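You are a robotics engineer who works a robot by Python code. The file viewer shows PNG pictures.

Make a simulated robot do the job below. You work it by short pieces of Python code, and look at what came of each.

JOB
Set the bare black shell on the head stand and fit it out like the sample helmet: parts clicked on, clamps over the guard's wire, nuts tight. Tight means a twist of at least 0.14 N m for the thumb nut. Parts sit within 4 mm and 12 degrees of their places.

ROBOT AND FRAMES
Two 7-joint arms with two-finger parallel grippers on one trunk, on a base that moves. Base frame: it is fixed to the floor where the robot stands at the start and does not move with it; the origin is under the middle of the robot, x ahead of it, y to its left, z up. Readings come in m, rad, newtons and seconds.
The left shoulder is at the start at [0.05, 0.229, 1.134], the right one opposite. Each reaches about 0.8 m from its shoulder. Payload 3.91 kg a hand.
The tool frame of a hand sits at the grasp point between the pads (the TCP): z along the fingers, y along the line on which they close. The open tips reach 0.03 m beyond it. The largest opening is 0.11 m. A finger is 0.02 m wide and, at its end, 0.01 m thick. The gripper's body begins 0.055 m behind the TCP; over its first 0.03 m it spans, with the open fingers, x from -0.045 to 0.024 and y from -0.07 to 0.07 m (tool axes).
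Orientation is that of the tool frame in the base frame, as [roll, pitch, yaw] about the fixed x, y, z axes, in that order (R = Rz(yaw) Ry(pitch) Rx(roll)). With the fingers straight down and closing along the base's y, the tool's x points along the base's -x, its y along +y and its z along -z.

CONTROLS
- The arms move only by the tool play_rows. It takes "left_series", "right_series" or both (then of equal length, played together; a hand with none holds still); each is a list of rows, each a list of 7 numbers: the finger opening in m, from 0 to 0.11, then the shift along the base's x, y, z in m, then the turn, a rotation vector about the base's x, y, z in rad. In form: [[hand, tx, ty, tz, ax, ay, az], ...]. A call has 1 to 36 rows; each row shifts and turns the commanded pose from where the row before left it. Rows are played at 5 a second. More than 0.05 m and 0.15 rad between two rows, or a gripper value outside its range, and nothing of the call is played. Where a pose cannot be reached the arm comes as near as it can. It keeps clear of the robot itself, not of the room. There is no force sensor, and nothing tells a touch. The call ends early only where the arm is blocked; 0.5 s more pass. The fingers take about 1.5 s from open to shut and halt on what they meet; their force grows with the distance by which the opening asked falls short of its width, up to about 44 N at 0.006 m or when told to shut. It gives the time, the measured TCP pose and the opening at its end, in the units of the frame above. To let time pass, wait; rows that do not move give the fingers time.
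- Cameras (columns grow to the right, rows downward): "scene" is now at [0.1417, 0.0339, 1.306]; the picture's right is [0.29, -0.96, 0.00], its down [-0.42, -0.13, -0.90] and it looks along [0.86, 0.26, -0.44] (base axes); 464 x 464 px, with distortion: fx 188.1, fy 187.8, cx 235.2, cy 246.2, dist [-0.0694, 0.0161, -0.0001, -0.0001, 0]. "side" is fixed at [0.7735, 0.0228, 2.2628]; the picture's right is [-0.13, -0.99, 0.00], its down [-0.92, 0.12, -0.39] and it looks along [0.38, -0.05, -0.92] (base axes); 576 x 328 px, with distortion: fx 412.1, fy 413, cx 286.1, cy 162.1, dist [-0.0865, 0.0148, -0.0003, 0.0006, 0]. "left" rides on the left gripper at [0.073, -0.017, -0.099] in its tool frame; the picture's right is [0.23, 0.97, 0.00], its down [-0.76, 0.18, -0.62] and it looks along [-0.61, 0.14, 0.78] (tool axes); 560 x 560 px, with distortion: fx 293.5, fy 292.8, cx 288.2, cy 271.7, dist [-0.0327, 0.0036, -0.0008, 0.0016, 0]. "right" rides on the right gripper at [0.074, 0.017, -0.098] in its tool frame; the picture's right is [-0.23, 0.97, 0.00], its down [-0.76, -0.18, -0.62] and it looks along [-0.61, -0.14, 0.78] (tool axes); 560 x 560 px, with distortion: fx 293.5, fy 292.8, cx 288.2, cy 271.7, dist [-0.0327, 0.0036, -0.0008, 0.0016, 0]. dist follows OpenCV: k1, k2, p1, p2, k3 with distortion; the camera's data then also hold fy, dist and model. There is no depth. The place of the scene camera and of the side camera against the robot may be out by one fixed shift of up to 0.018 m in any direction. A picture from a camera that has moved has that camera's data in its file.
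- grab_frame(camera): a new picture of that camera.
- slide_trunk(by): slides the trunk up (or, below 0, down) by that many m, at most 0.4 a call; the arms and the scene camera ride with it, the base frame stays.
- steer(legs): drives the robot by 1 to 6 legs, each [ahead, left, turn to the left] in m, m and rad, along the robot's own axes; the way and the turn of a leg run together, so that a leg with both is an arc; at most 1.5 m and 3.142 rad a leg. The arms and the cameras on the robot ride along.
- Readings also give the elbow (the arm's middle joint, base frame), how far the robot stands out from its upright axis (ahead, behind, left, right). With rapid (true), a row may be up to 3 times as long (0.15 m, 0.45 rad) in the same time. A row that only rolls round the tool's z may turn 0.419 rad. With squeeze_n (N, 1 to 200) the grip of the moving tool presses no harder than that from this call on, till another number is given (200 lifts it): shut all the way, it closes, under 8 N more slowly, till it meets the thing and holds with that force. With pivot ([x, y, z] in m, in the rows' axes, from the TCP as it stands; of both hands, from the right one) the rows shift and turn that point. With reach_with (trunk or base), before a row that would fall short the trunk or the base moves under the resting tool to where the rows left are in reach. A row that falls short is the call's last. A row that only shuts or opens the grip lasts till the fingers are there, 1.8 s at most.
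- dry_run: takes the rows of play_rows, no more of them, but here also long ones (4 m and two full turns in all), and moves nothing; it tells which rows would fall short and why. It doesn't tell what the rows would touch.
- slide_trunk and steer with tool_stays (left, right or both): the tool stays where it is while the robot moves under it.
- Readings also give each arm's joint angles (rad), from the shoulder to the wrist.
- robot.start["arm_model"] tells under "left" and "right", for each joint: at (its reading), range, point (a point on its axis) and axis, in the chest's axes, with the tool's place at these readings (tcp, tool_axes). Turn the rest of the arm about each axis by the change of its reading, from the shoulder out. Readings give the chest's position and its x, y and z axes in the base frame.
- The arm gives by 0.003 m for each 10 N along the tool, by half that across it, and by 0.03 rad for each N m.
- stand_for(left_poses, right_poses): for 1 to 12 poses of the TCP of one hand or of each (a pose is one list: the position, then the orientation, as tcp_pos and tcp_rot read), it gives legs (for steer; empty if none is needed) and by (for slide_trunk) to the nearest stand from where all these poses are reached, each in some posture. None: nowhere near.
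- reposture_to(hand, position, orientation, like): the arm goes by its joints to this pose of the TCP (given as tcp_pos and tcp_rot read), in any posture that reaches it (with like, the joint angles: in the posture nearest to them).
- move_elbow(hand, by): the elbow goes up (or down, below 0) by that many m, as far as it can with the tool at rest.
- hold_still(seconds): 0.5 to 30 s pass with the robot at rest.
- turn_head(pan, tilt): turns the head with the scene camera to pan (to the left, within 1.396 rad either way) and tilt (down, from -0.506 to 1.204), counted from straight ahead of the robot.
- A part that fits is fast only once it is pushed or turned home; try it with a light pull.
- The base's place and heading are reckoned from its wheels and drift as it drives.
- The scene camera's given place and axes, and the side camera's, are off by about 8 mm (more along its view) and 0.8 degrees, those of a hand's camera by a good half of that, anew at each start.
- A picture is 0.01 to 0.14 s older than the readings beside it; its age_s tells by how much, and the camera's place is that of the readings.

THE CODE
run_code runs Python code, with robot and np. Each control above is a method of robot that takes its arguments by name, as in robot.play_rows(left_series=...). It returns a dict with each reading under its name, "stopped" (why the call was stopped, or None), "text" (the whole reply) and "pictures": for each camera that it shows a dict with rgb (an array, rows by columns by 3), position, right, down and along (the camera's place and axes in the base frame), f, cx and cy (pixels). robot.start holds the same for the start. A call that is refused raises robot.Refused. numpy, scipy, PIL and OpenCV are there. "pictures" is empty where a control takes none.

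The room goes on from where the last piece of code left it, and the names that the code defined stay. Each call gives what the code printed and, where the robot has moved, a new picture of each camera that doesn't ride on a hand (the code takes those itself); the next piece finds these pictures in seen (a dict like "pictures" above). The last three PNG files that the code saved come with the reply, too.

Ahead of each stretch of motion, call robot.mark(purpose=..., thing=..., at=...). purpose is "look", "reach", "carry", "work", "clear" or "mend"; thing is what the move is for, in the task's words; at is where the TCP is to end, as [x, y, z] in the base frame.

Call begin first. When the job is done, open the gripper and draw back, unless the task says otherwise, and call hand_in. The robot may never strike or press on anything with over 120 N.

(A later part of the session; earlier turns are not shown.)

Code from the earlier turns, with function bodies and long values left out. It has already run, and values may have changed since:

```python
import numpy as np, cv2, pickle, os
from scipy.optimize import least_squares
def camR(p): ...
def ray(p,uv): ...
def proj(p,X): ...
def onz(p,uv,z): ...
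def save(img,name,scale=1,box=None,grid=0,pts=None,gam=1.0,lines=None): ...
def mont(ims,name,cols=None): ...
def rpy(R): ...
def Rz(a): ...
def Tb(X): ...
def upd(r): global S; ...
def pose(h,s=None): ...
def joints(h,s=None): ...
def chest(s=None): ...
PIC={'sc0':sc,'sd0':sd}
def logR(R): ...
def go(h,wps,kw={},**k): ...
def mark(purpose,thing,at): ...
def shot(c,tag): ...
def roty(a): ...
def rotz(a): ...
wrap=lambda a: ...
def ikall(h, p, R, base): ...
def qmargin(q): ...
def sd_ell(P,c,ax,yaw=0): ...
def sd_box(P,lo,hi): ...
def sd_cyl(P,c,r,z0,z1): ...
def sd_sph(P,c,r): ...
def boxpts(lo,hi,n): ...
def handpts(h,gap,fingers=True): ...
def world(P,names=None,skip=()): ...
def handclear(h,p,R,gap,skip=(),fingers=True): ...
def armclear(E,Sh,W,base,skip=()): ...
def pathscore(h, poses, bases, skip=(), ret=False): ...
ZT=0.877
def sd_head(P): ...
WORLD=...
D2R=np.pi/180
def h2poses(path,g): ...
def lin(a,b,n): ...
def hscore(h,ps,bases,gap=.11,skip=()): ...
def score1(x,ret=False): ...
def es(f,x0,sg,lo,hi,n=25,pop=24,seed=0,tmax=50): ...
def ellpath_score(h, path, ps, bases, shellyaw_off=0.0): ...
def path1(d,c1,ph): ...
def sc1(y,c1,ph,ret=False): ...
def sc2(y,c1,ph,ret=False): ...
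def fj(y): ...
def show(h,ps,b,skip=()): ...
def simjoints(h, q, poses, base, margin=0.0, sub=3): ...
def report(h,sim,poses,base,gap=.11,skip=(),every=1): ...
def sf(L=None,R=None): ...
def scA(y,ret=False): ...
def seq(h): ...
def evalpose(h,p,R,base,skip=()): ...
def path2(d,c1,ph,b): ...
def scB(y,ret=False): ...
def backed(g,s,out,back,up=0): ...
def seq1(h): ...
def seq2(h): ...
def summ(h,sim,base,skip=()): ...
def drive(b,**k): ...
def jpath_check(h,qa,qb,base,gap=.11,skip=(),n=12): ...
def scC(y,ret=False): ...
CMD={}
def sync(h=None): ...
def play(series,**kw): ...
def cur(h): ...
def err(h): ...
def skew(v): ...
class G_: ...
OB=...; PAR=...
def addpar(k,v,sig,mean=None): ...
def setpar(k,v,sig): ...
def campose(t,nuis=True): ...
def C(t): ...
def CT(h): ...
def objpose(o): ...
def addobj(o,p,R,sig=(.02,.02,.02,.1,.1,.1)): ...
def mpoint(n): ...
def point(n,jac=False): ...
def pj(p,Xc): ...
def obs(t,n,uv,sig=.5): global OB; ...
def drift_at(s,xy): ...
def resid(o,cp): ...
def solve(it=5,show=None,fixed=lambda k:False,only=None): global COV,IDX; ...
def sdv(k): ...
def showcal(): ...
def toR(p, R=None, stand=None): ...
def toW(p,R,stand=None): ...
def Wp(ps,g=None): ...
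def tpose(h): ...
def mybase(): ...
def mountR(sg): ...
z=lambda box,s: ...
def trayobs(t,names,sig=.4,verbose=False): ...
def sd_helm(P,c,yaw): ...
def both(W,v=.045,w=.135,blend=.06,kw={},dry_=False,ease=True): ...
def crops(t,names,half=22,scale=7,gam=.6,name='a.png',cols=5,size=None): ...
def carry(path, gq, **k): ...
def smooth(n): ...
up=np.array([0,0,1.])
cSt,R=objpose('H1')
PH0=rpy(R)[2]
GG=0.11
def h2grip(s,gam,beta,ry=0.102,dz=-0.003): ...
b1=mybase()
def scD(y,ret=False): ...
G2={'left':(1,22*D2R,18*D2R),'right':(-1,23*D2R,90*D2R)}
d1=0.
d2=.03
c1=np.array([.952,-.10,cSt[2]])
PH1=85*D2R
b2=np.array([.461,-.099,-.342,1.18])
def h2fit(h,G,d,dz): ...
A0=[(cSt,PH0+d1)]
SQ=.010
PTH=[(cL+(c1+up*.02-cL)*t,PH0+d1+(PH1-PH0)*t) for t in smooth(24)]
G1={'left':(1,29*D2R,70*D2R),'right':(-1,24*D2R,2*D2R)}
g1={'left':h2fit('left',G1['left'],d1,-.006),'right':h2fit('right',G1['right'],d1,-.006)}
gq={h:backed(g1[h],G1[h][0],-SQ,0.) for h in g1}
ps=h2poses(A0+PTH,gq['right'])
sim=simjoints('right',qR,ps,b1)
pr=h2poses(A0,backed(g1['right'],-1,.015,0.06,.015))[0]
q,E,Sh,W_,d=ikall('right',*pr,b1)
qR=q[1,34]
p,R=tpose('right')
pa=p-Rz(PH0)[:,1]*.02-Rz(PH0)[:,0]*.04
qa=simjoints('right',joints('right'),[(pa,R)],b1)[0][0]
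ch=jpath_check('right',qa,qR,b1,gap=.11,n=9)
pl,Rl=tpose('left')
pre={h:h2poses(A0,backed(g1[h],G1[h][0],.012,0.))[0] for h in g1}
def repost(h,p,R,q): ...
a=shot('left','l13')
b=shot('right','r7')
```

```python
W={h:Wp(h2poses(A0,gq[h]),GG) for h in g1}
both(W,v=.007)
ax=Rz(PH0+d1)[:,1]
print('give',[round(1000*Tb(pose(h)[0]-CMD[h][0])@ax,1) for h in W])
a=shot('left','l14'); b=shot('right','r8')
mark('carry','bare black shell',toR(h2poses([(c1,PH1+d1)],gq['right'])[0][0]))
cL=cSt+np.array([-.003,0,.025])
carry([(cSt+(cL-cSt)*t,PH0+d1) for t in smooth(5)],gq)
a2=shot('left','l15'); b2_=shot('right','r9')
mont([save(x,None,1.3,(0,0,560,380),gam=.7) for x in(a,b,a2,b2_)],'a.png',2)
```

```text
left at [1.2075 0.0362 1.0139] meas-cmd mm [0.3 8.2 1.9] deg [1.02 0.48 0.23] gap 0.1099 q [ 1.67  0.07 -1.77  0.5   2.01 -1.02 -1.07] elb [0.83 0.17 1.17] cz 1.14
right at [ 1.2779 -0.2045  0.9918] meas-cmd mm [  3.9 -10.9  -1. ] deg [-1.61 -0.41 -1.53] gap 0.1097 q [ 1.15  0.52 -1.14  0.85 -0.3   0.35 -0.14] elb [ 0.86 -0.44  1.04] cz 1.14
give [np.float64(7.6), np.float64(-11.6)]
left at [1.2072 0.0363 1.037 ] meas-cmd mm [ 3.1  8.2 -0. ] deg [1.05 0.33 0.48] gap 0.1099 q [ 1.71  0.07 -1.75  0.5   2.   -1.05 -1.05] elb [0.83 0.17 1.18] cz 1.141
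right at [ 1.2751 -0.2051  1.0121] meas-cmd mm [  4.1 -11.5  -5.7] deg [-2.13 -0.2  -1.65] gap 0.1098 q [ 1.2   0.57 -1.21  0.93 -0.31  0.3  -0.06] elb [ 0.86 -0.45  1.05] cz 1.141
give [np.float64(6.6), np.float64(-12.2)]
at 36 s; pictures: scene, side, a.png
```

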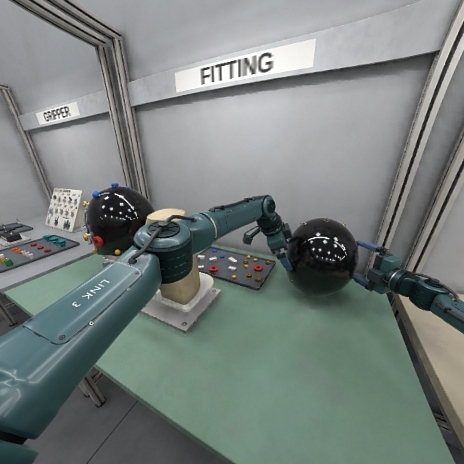

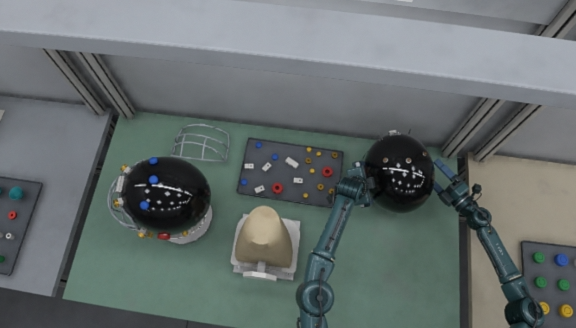

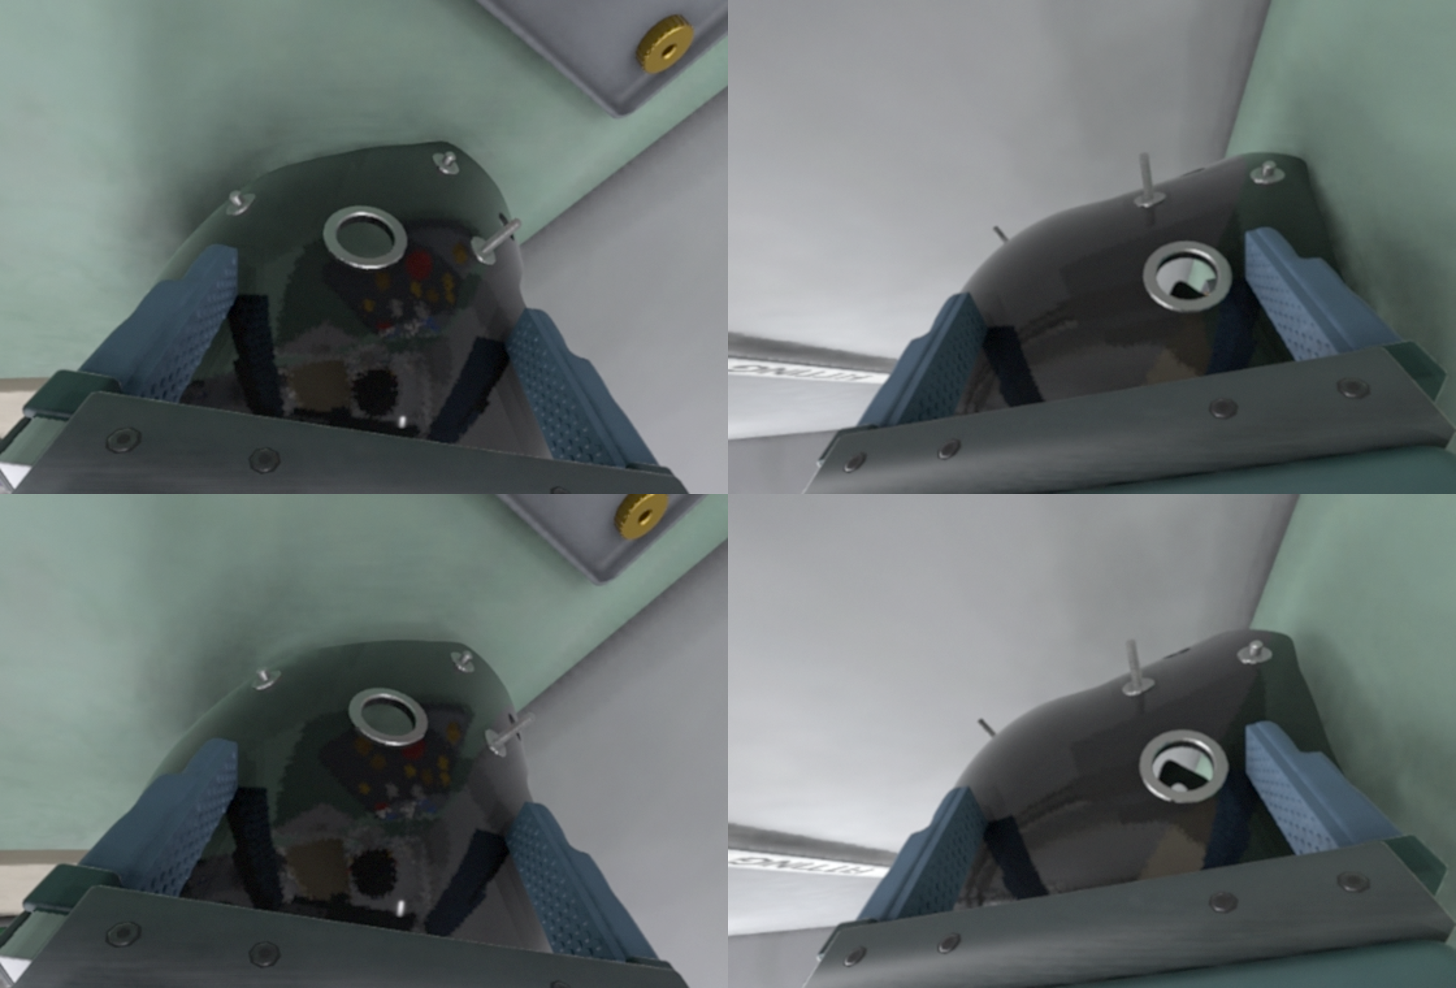

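```python
shot('side','sd4'); shot('scene','sc7')
t,R=objpose('H1'); addobj('H2',t+[0,0,.015],R,(.02,.02,.02,.2,.2,.2))
f=z((0,0),1.3)
for n,xy in{'ear+':(388,716-494),'snB+':(267,680-494),'snF+':(462,662-494),'bS+':(496,742-494),'bSt+':(532,718-494)}.items(): obs('l15','H2:'+n,f(*xy),1.)
for n,xy in{'ear-':(1184-728,766-494),'snF-':(1254-728,655-494),'bS-':(1138-728,686-494),'bSt-':(1131-728,641-494),'bTt-':(980-728,720-494)}.items(): obs('r9','H2:'+n,f(*xy),1.)
for n,xy in{'ear+':(365,237),'snB+':(240,203),'snF+':(446,163),'bS+':(483,250),'bSt+':(517,223)}.items(): obs('l14','H1:'+n,f(*xy),1.5)
OB[:]=[o for o in OB if o[0]!='l14']
solve(4,show=['l15','r9']); t,R=objpose('H2'); print(t,np.degrees(rpy(R)),sdv(('obj','H2')))
rim=np.array([[.085*np.cos(a)*1.1,.083*np.sin(a),-.119] for a in np.linspace(.9,2*np.pi-.9,9)]); print((rim@R.T+t)[:,2]-ZT)
mont([save(PIC['sc7'],None,6,(260,200,400,320),gam=.6),save(PIC['sc6'],None,6,(260,200,400,320),gam=.6)],'a.png')
```

```text
l15 5 rms 0.68 worst H2:bSt+ [-0.3 -0.9] | nuis [ 0.2  0.3 -0.1] [-0.01  0.01 -0.  ]
r9 5 rms 0.57 worst H2:bSt- [-0.5  0.6] | nuis [ 0.3  0.  -0.2] [-0.    0.03 -0.01]
[ 1.2631 -0.073   1.0165] [-1.095  -3.0217 16.9636] [0.0018 0.0016 0.001  0.0082 0.0196 0.006 ]
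[0.0225 0.0196 0.0171 0.0157 0.0157 0.0173 0.02   0.0228 0.025 ]
at 36 s; pictures: a.png
```

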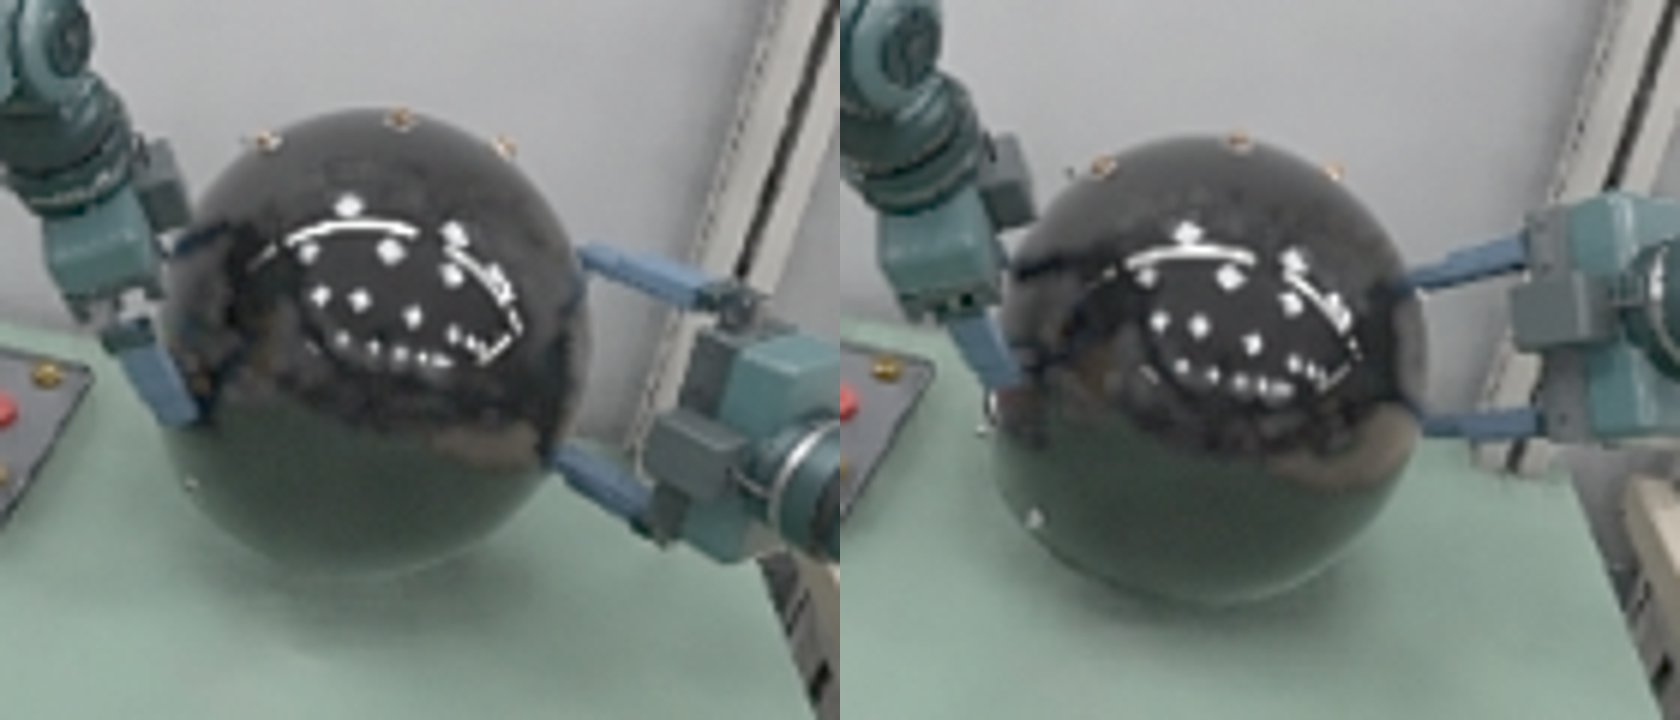

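```python
PTH=[(cL+(c1+up*.022-cL)*t,PH0+d1+(PH1+.05-PH0)*t) for t in np.r_[smooth(12)*.45,.45+.55*smooth(14)]]
carry(PTH[:12],gq)
a3=shot('left','l16'); b3=shot('right','r10')
mont([save(x,None,1.3,(0,0,560,380),gam=.7) for x in(a2,b2_,a3,b3)],'a.png',2)
```

```text
left at [ 1.0231 -0.0171  1.0382] meas-cmd mm [0.4 4.3 2.5] deg [ 0.55 -0.28  2.49] gap 0.1099 q [ 2.21  0.26 -2.17  1.78  1.49 -0.87  0.69] elb [0.76 0.22 1.31] cz 1.141
right at [ 1.1966 -0.1908  1.0134] meas-cmd mm [  5.1 -11.   -3. ] deg [-2.07 -1.32 -1.73] gap 0.1098 q [ 1.22  0.61 -1.23  0.86 -0.32  0.92 -0.08] elb [ 0.86 -0.46  1.06] cz 1.141
give [np.float64(2.4), np.float64(-10.9)]
at 39 s; pictures: scene, side, a.png
```

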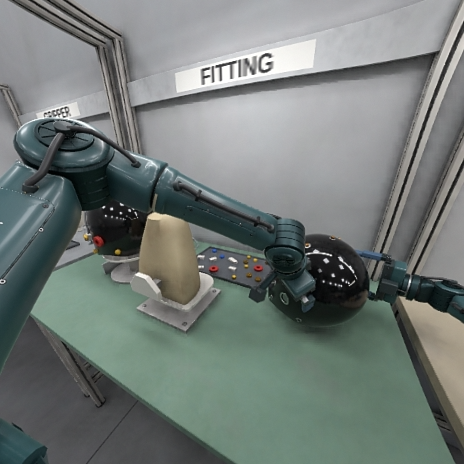

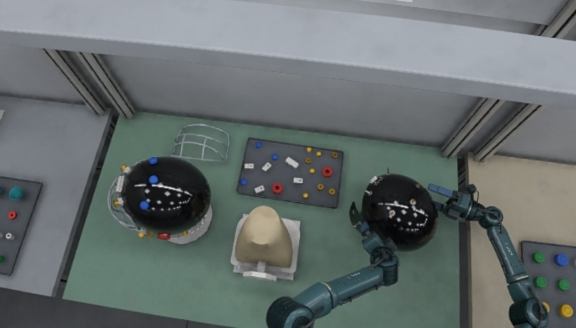

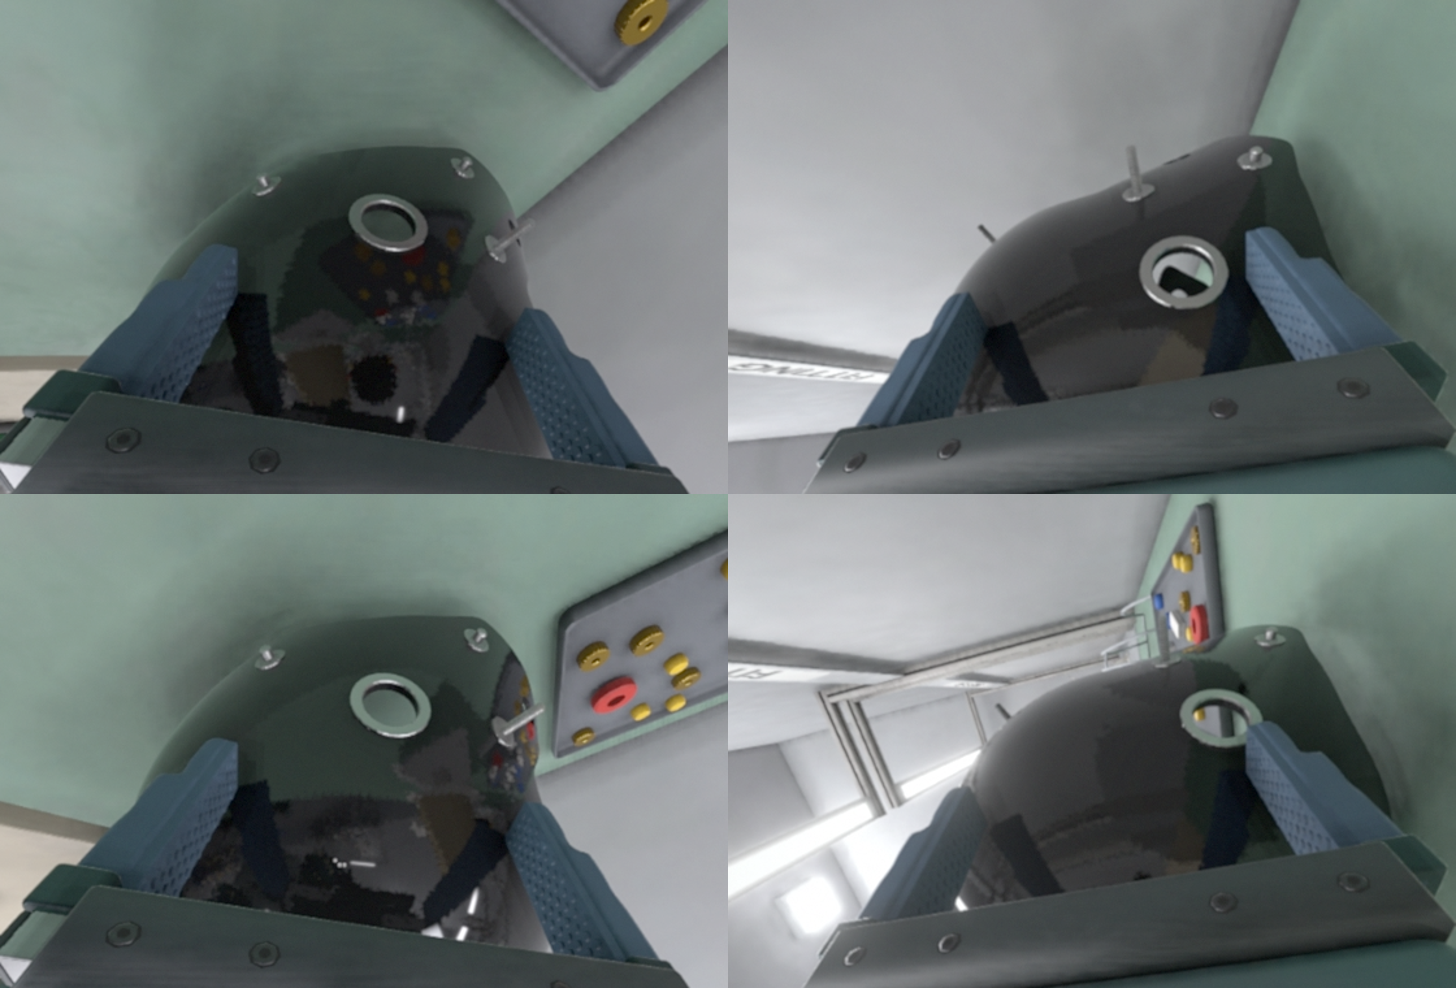

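```python
shot('side','sd5'); shot('scene','sc8')
addobj('H3',PTH[11][0]+[0,0,-.015],Rz(PTH[11][1]),(.03,.03,.03,.2,.2,.2))
for n,xy in{'ear+':(390,706-494),'snB+':(270,659-494),'snF+':(477,641-494),'bS+':(503,731-494),'bSt+':(541,709-494)}.items(): obs('l16','H3:'+n,f(*xy),1.)
for n,xy in{'ear-':(1222-728,718-494),'snF-':(1269-728,638-494),'bTt-':(998-728,705-494)}.items(): obs('r10','H3:'+n,f(*xy),1.)
solve(4,show=['l16','r10']); t,R=objpose('H3'); print(t,np.degrees(rpy(R)),'planned',PTH[11][0],np.degrees(PTH[11][1]))
print((rim@R.T+t)[:,2]-ZT)
def campose_tool(tag):
    h=PIC[tag]['cam']; o,R,_=campose(tag); q=CT(h); Rt=R@camR(q).T; return o-Rt@q['position'],Rt
for o,tags in(('H2',('l15','r9')),('H3',('l16','r10'))):
    t,R=objpose(o)
    for tag in tags:
        p,Q=campose_tool(tag); P=(p+np.array([[-.01,GG/2,.03],[-.01,-GG/2,.03]])@Q.T-t)@R; print(o,tag,P.round(3).tolist(),(sd_helm(P,np.zeros(3),0)*1e3).round(1))
```

```text
l16 5 rms 0.67 worst H3:bS+ [0.1 1.1] | nuis [ 0.1 -0.1  0. ] [-0.01  0.   -0.01]
r10 3 rms 0.52 worst H3:snF- [0.3 0.5] | nuis [-0.   0.1 -0.1] [-0.02 -0.01  0.  ]
[ 1.1337 -0.0755  1.0061] [ 3.9172 -5.5491 51.5713] planned [ 1.117  -0.0851  1.0216] 51.14611904825351
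[0.0209 0.0175 0.012  0.0062 0.0018 0.0002 0.0019 0.0063 0.0121]
H2 l15 [[0.04, 0.106, 0.019], [-0.065, 0.099, -0.014]] [0.5 1.7]
H2 r9 [[-0.007, -0.105, -0.064], [0.004, -0.103, 0.045]] [ 1.7 -2. ]
H3 l16 [[0.042, 0.106, 0.02], [-0.064, 0.1, -0.009]] [0.9 2.2]
H3 r10 [[-0.028, -0.106, -0.041], [-0.012, -0.095, 0.068]] [-0.2  0. ]
at 39 s; pictures: none, as the robot has not moved
```

```python
t,R=objpose('H3'); cN=np.array([t[0]-.002,t[1]-.002,.998]); phN=rpy(R)[2]
mark('mend','bare black shell',toR(h2poses([(cN,phN)],gq['right'])[0][0]))
gd={h:(backed(g1[h],G1[h][0],-.007,0.)[0]+np.array([.004 if h=='left' else .008,0,0]),g1[h][1]) for h in g1}
gl={h:(backed(g1[h],G1[h][0],.001,0.)[0]+np.array([-.004,0,0.002]),g1[h][1]) for h in g1}
both({h:Wp(h2poses([(cN,phN)],gl[h])+h2poses([(cN,phN)],gd[h]),GG) for h in g1},v=.01,blend=.004)
c1=np.array([.955,-.10,.998]); PH1=90*D2R
PTH=[(cN+(c1-cN)*s,phN+(PH1-phN)*s) for s in smooth(16)]
for h in gd:
    ps=h2poses(PTH,gd[h]); print(h,summ(h,simjoints(h,joints(h),ps,b1),b1))
carry(PTH,gd,dry=True)
a3=shot('left','l17'); b3=shot('right','r11')
mont([save(x,None,1.3,(0,0,560,380),gam=.7) for x in(a3,b3)],'a.png',2)
```

```text
left at [ 1.0357 -0.0075  1.0124] meas-cmd mm [-1.3  2.1  0.3] deg [0.23 0.52 0.79] gap 0.1099 q [ 2.14  0.28 -2.19  1.74  1.45 -0.83  0.65] elb [0.77 0.23 1.29] cz 1.141
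right at [ 1.2186 -0.1783  0.9927] meas-cmd mm [  4.4 -11.   -0.1] deg [-1.55 -1.01 -1.58] gap 0.1098 q [ 1.24  0.44 -1.22  0.55 -0.31  1.06 -0.15] elb [ 0.87 -0.41  1.05] cz 1.141
left margin 0.23 (j2) err 0.000 0.00 clear 0.113 self 0.006
right margin 0.46 (j6) err 0.000 0.00 clear 0.077 self 0.079
16 0.025 0.075 every row is in reach
at 41 s; pictures: scene, side, a.png
```

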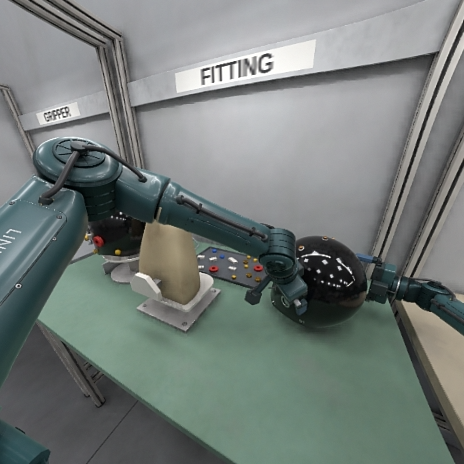

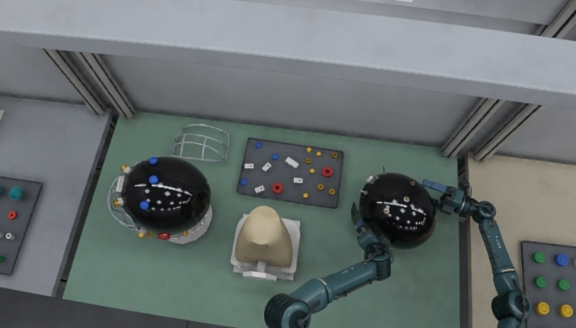

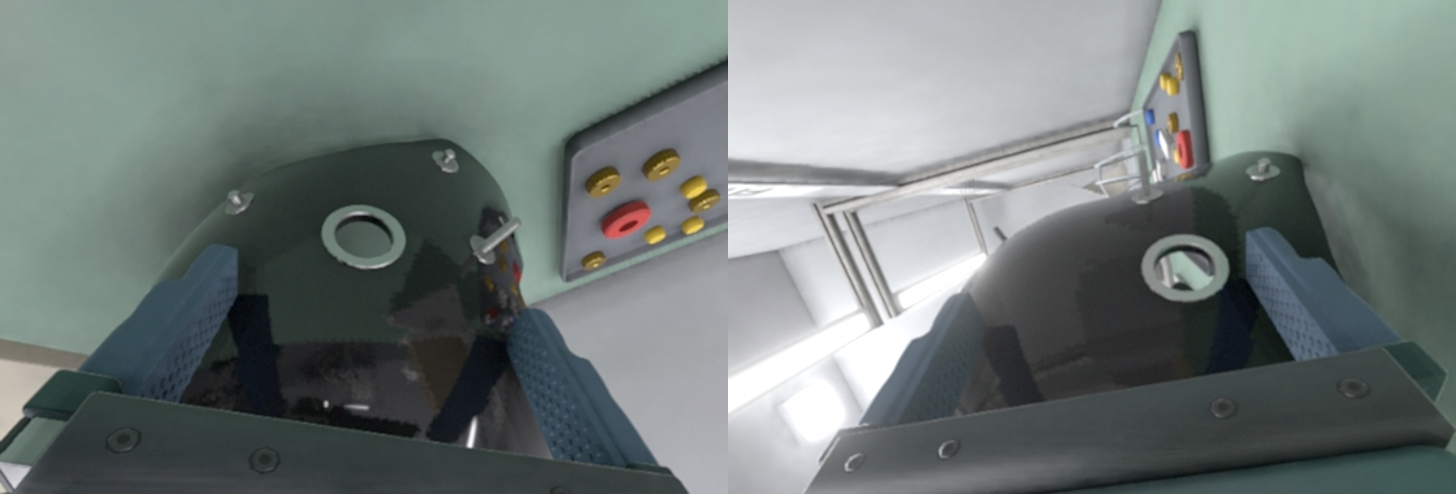

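```python
DEF=[]
def logdef(tag):
    for h in('left','right'):
        p,R=pose(h); DEF.append((tag,h,joints(h),chest()[1],p-CMD[h][0],logR(R@CMD[h][1].T),R))
logdef('a')
mark('carry','bare black shell',toR(h2poses(PTH[-1:],gd['right'])[0][0]))
carry(PTH,gd); logdef('b')
a3=shot('left','l18'); b3=shot('right','r12'); shot('side','sd6'); shot('scene','sc9')
mont([save(x,None,1.3,(0,0,560,380),gam=.7) for x in(a3,b3)],'a.png',2)
```

```text
left at [ 0.8301 -0.105   1.0136] meas-cmd mm [-6.1  0.1  1.5] deg [0.09 0.45 1.79] gap 0.1099 q [ 2.35 -0.18 -1.92  2.    1.76 -1.34  1.82] elb [0.75 0.08 1.35] cz 1.1402
right at [ 1.0804 -0.1227  0.9939] meas-cmd mm [ 7.3 -4.1  1.1] deg [-0.5  -1.83 -2.02] gap 0.1098 q [ 1.23  0.43 -1.27  0.74 -0.37  1.52 -0.14] elb [ 0.87 -0.4   1.05] cz 1.1402
give [np.float64(6.1), np.float64(-7.3)]
at 44 s; pictures: scene, side, a.png
```

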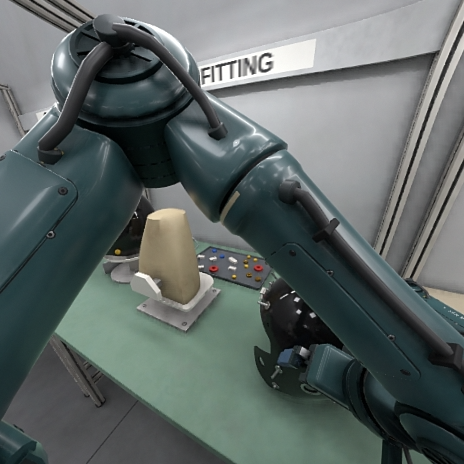

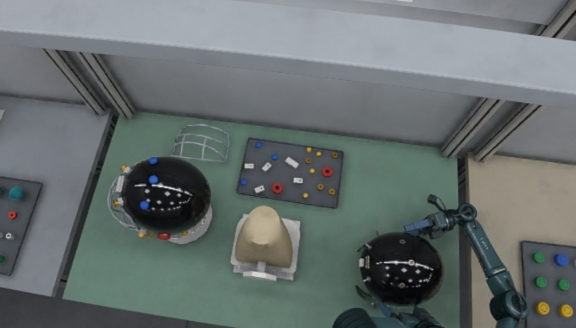

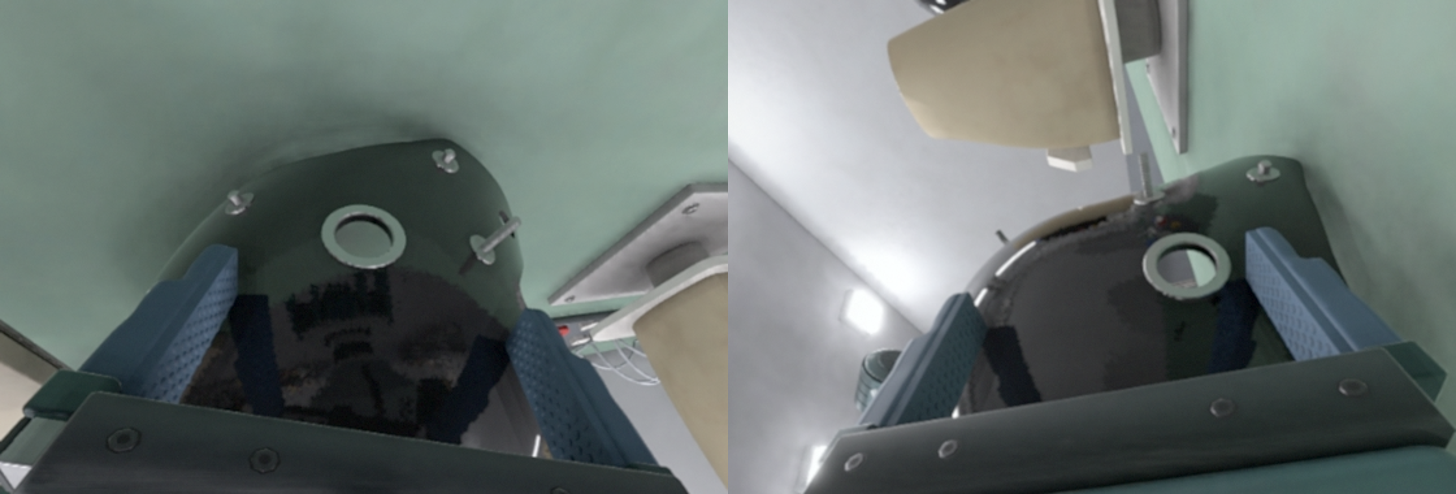

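```python
save(PIC['sc9'],'a.png',9,(240,265,360,410),grid=10,gam=.55)
save(PIC['sd6'],'b.png',10,(345,220,455,320),grid=10,gam=.55)
save(PIC['r12'],'c.png',4,(110,0,460,300),grid=20,gam=.7)
```

```text
at 44 s; pictures: a.png, b.png, c.png
```

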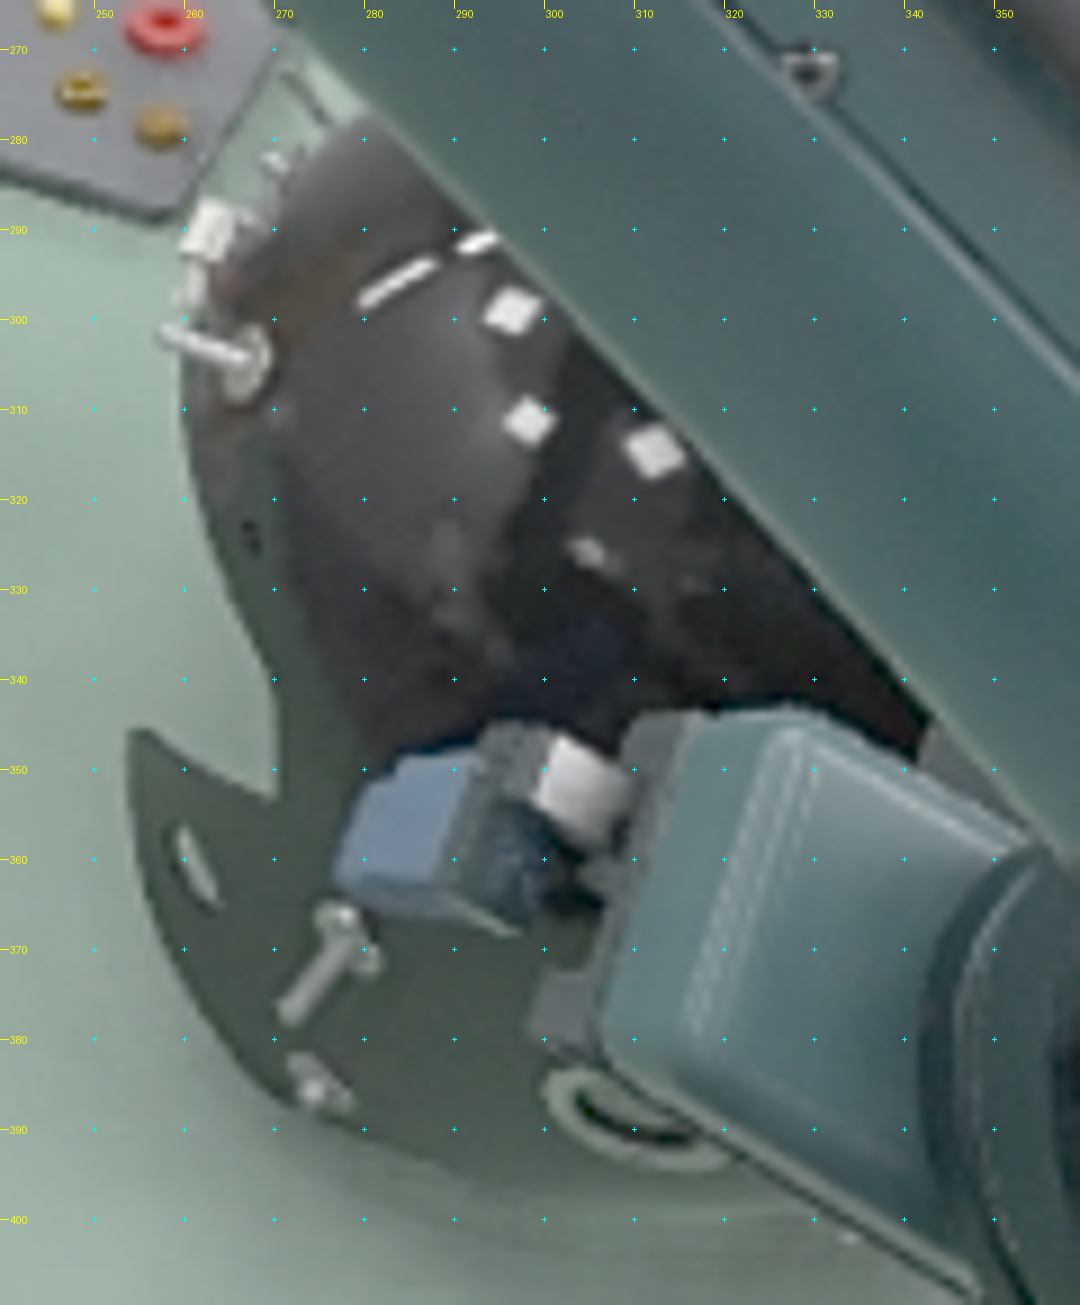

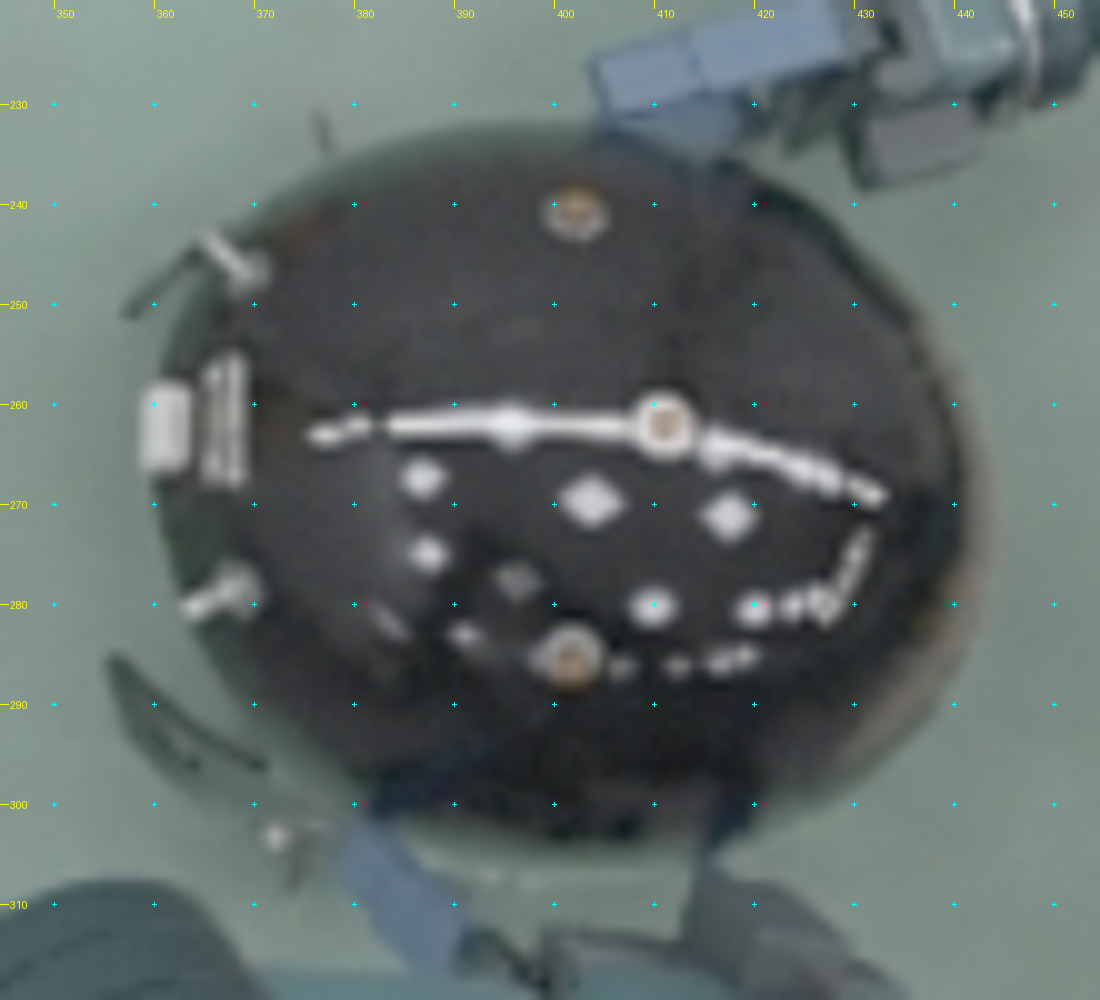

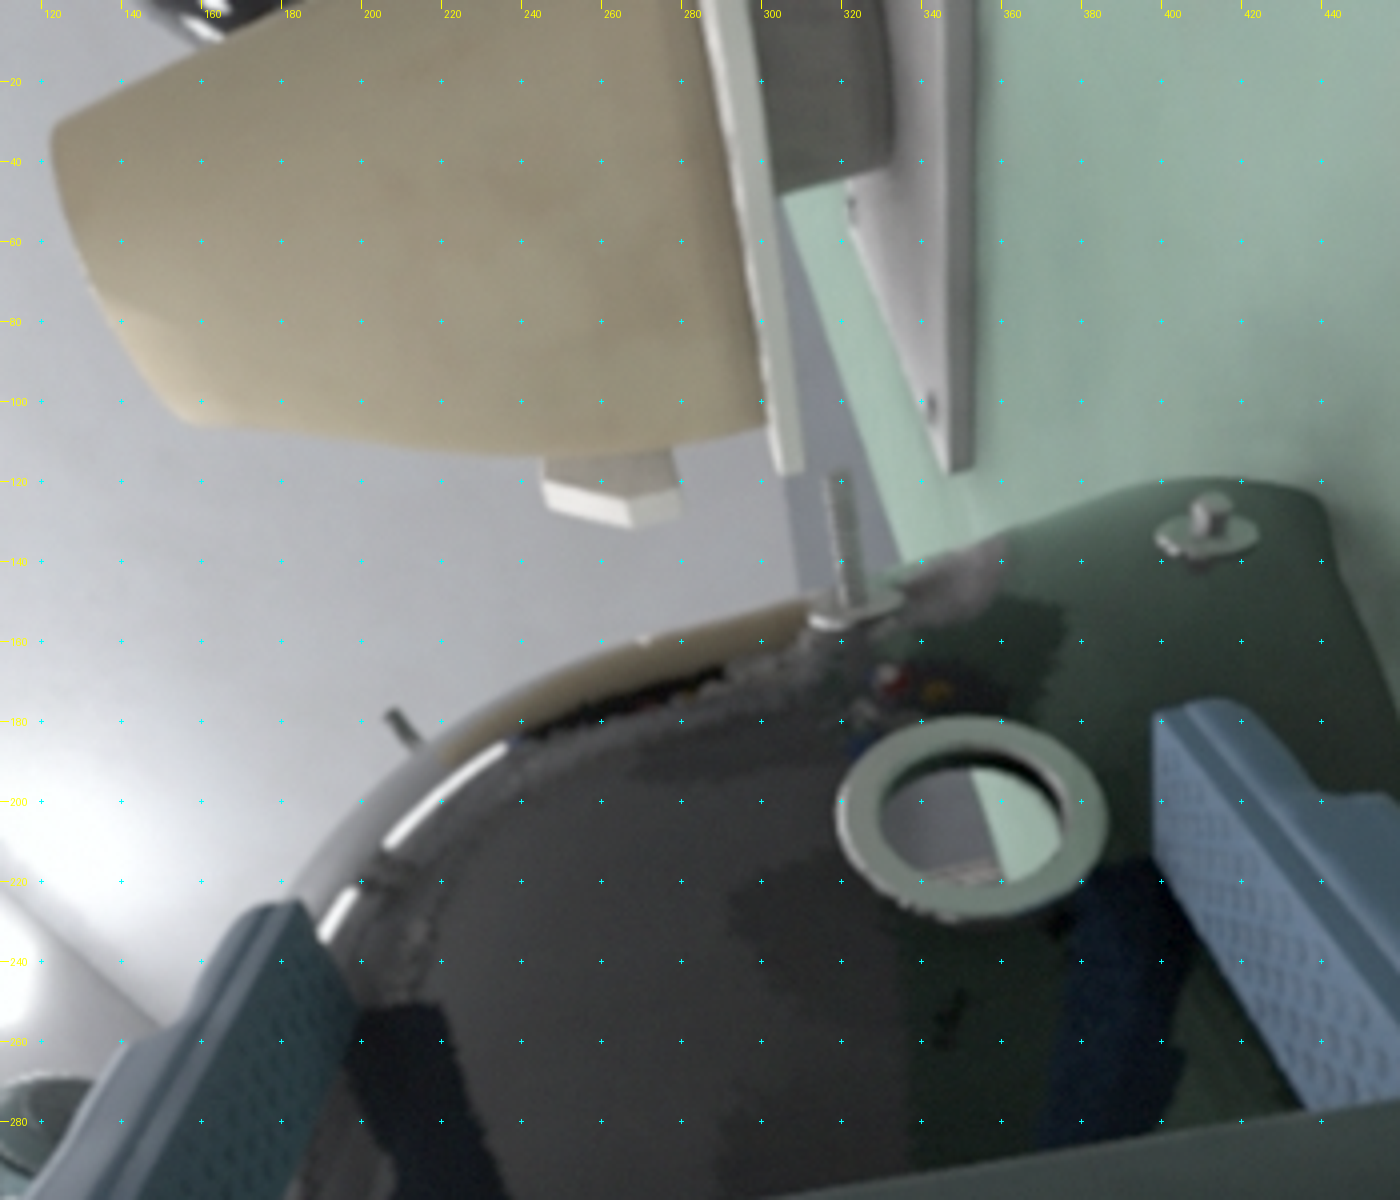

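```python
addobj('H4',c1,Rz(PH1),(.03,.03,.01,.02,.02,.2))
for k,v in{'jaw':(.115,.06,-.015),'notch':(.08,.09,-.012),'slotS':(.09,.08,-.04),'slotT':(.11,.06,.035),'hook':(.135,0,.04),'bump':(.115,0,.07),'v0':(0,0,.126)}.items(): addpar(('m',k),v,[.02,1e-5 if v[1]==0 else .02,.02])
f=z((240,265),9)
for n,xy in{'jaw+':(135,730),'notch+':(276,797),'slotS+':(198,868),'slotT+':(251,536),'bS+':(349,940),'bSt+':(287,1012),'snF+':(320,1083),'bT+':(245,361),'bTt+':(163,331),'bTt-':(287,77),'ear+':(637,1118),'hook':(208,230)}.items(): obs('sc9','H4:'+n,f(*xy),.6 if n!='hook' else 2)
f=z((345,220),10)
for n,xy in{'jaw+':(112,655),'jaw-':(126,316),'notch+':(264,768),'slotS+':(180,752),'bT+':(230,590),'bTt+':(186,610),'bT-':(247,270),'bTt-':(205,238),'bSt-':(318,115),'bSt+':(293,885),'snFt+':(274,836),'v0t':(665,425),'vSt+':(572,661),'vSt-':(577,205),'hook':(166,427),'bump':(225,420)}.items(): obs('sd6','H4:'+n,f(*xy),.6)
f=z((110,0),4)
for n,xy in{'ear-':(972,817),'bS-':(853,606),'bSt-':(838,473),'snF-':(1207,535),'snFt-':(1211,507),'bTt-':(391,713)}.items(): obs('r12','H4:'+n,f(*xy),.7)
f=z((0,0),1.3)
for n,xy in{'ear+':(363,237),'snB+':(239,203),'snF+':(445,162),'bS+':(483,250),'bSt+':(517,222),'slotS+':(509,222)}.items(): obs('l18','H4:'+n,f(*xy),1.)
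obs('l9','H0:jaw+',(345.3,161),1.5); obs('l9','H0:slotS+',(334,145),1.); obs('l9','H0:slotT+',(366.8,222),1.)
solve(5,show=['sc9','sd6','r12','l18','l9']); t,R=objpose('H4'); print(t,np.degrees(rpy(R)))
for k in [k[1] for k in PAR if k[0]=='m']:
    if ('m',k) in IDX: print(k,(PAR['m',k]*1e3).round(1),(sdv(('m',k))*1e3).round(1))
# profile of the opening from the scene picture, on the shell's surface
p=C('sc9'); f=z((240,265),9)
for xy in[(181,380),(190,480),(215,570),(262,650),(278,700),(277,790),(200,770),(127,800),(140,900),(185,1010),(260,1090),(330,1130)]:
    o,d=ray(p,f(*xy)); s=np.linspace(.25,.65,800); P=((o+np.outer(s,d))-t)@R; sd_=sd_helm(P,np.zeros(3),0); i=np.argmax(sd_<0) if (sd_<0).any() else sd_.argmin(); print(xy,(P[i]*1e3).round(0),round(sd_[i]*1e3,1))
```

```text
l9 16 rms 0.51 worst H0:slotS+ [-0.4 -1.4] | nuis [-0.3 -0.  -0.6] [ 0.03 -0.02 -0.03]
sc9 12 rms 0.38 worst H4:slotS+ [-0.7  0.4] | nuis [-0.2 -0.3  0.4] [ 0.04 -0.04 -0.01]
sd6 16 rms 0.34 worst H4:snFt+ [-0.1  0.7] | nuis  
r12 6 rms 0.30 worst H4:snFt- [ 0.4 -0.1] | nuis [0.2 0.3 0. ] [-0.03  0.02 -0.02]
l18 6 rms 0.85 worst H4:slotS+ [-0.5  1.7] | nuis [-0.7  0.2 -0.2] [-0.02 -0.05  0.  ]
[ 0.9569 -0.0915  0.9997] [ 0.1921  0.1534 91.5178]
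ear [  0.  110.8 -42. ] [0.1 0.7 0.1]
snB [-48.1  88.7 -83.3] [0.7 0.9 1. ]
snBt [-50.1  92.4 -85.3] [0.8 1.  1.2]
snF [ 59.8  99.4 -95. ] [1.  0.8 1.1]
snFt [ 61.4 103.2 -96. ] [1.1 0.8 1.1]
bS [ 59.  101.8 -36.1] [0.6 0.7 0.9]
bSt [ 67.1 120.3 -36.6] [0.6 0.6 1. ]
bT [104.7  46.1  58.2] [1.7 1.1 2.4]
bTt [120.5  54.1  66.7] [1.7 0.7 1.8]
v0t [  0.6   0.  127.8] [2.6 0.  1.6]
vS [ 19.7  59.8 102.6] [2.3 1.9 0.9]
vSt [ 19.6  63.6 106.4] [2.1 0.6 0.8]
jaw [121.   53.7 -61.4] [1.1 1.1 2.5]
notch [ 79.7  87.7 -19.7] [1.1 1.9 3.5]
slotS [ 97.6  81.2 -65.5] [1.1 1.3 1.9]
slotT [93.9 71.7 36.4] [1.7 2.3 2.2]
hook [125.7   0.   51.9] [2.2 0.  4.9]
bump [111.6   0.   69.4] [2.9 0.  9.2]
(181, 380) [123.  25.  28.] -0.0
(190, 480) [113.  51.  24.] -0.0
(215, 570) [102.  68.  18.] -0.1
(262, 650) [87. 82. 16.] -0.1
(278, 700) [82. 87.  9.] -0.1
(277, 790) [ 80.  88. -17.] -0.1
(200, 770) [103.  58. -62.] 2.1
(127, 800) [117.  72. -62.] 21.0
(140, 900) [108.  86. -75.] 27.6
(185, 1010) [ 92.  99. -89.] 31.3
(260, 1090) [ 72. 104. -99.] 29.0
(330, 1130) [  56.  103. -104.] 24.2
at 44 s; pictures: none, as the robot has not moved
```

```python
def jac(h,q,base):
    p,R,pts,axs=ARM[h].fk(np.array(q),True); Rb=Rz(base[2]); return np.r_[Rb@np.cross(axs,p-pts).T,Rb@axs.T],Rb@R
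# (left q, d mm, deg),(right ...), grip yaw, gap, lifted
DS=[(([1.73,.16,-1.83,.73,1.91,-.93,-.97],[1.1,4.5,-1.1],[.36,.15,-.05]),([1.47,.52,-1.41,.85,1.82,-.71,-1.79],[1,-5.3,.7],[-.56,-.05,-.33]),18.5,0),
(([1.67,.07,-1.77,.5,2.01,-1.02,-1.07],[.3,8.2,1.9],[1.02,.48,.23]),([1.15,.52,-1.14,.85,-.3,.35,-.14],[3.9,-10.9,-1],[-1.61,-.41,-1.53]),21,0),
(([1.71,.07,-1.75,.5,2.,-1.05,-1.05],[3.1,8.2,0],[1.05,.33,.48]),([1.2,.57,-1.21,.93,-.31,.3,-.06],[4.1,-11.5,-5.7],[-2.13,-.2,-1.65]),21,1),
(([2.21,.26,-2.17,1.78,1.49,-.87,.69],[.4,4.3,2.5],[.55,-.28,2.49]),([1.22,.61,-1.23,.86,-.32,.92,-.08],[5.1,-11,-3],[-2.07,-1.32,-1.73]),51,2),
(([2.14,.28,-2.19,1.74,1.45,-.83,.65],[-1.3,2.1,.3],[.23,.52,.79]),([1.24,.44,-1.22,.55,-.31,1.06,-.15],[4.4,-11,-.1],[-1.55,-1.01,-1.58]),51.5,0),
(([2.35,-.18,-1.92,2.,1.76,-1.34,1.82],[-6.1,.1,1.5],[.09,.45,1.79]),([1.23,.43,-1.27,.74,-.37,1.52,-.14],[7.3,-4.1,1.1],[-.5,-1.83,-2.02]),90,0)]
JS=[[jac(h,d[i][0],b1) for i,h in enumerate(('left','right'))] for d in DS]; J0,_=jac('left',AM['left']['at'],[0,0,0])
def fres(x,ret=False):
    c=np.exp(x[:7]); r=[]; k=7; out=[]
    for d,Js in zip(DS,JS):
        N=x[k]; k+=1; ax=Rz(d[2]*D2R)[:,1]; Fs=[]
        for i,(J,R) in enumerate(Js):
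            F=(1-2*i)*N*ax+x[k:k+3]; yo=x[k+3]; k+=4; tau=np.cross(R@np.array([-.01,yo,.03]),F); e=J@(c*(J.T@np.r_[F,tau]))
            r+=list((e[:3]*1e3-d[i][1])/1.2)+list((np.degrees(e[3:])-d[i][2])/.15)+list(x[k-4:k-1]/4)+[yo/.025]; Fs.append(F)
        r+=list((Fs[0]+Fs[1])[:2]/(.5 if d[3]==1 else 2)); out.append((round(N,1),(Fs[0]+Fs[1]).round(1)))
    Cm=J0@np.diag(c)@J0.T; r+=[np.log(Cm[2,2]/3e-4)/.15,np.log(Cm[5,5]/.03)/.3]+list((x[:7]-np.log([.001,.001,.002,.002,.008,.008,.015]))/1.5)
    return (c,out,np.diag(Cm)) if ret else np.array(r)
x0=np.r_[np.log([.001,.001,.002,.002,.008,.008,.015]),np.tile([15,0,0,0,0,0,0,0,0],6)]
s=least_squares(fres,x0); print(s.cost*2,len(s.fun)-len(x0)); CJ,out,dg=fres(s.x,True); print(1/CJ,out,dg*1e3)
```

```text
124.0830947316638 80
[ 301.8521  305.0749  250.8408 2948.7257   24.5606   69.3953   13.9286] [(np.float64(1.9), array([-1.5, -1. ,  0.2])), (np.float64(5.7), array([-1.7,  0.7,  1. ])), (np.float64(5.4), array([ 0. , -0.1, -2.1])), (np.float64(7.9), array([-1.1,  0.5,  3.8])), (np.float64(6.2), array([-0.8, -1.9,  1.9])), (np.float64(8.9), array([ 1.6, -2.2,  7.9]))] [ 1.191   1.1762  0.3335 25.657  29.8442 82.3361]
at 44 s; pictures: none, as the robot has not moved
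```

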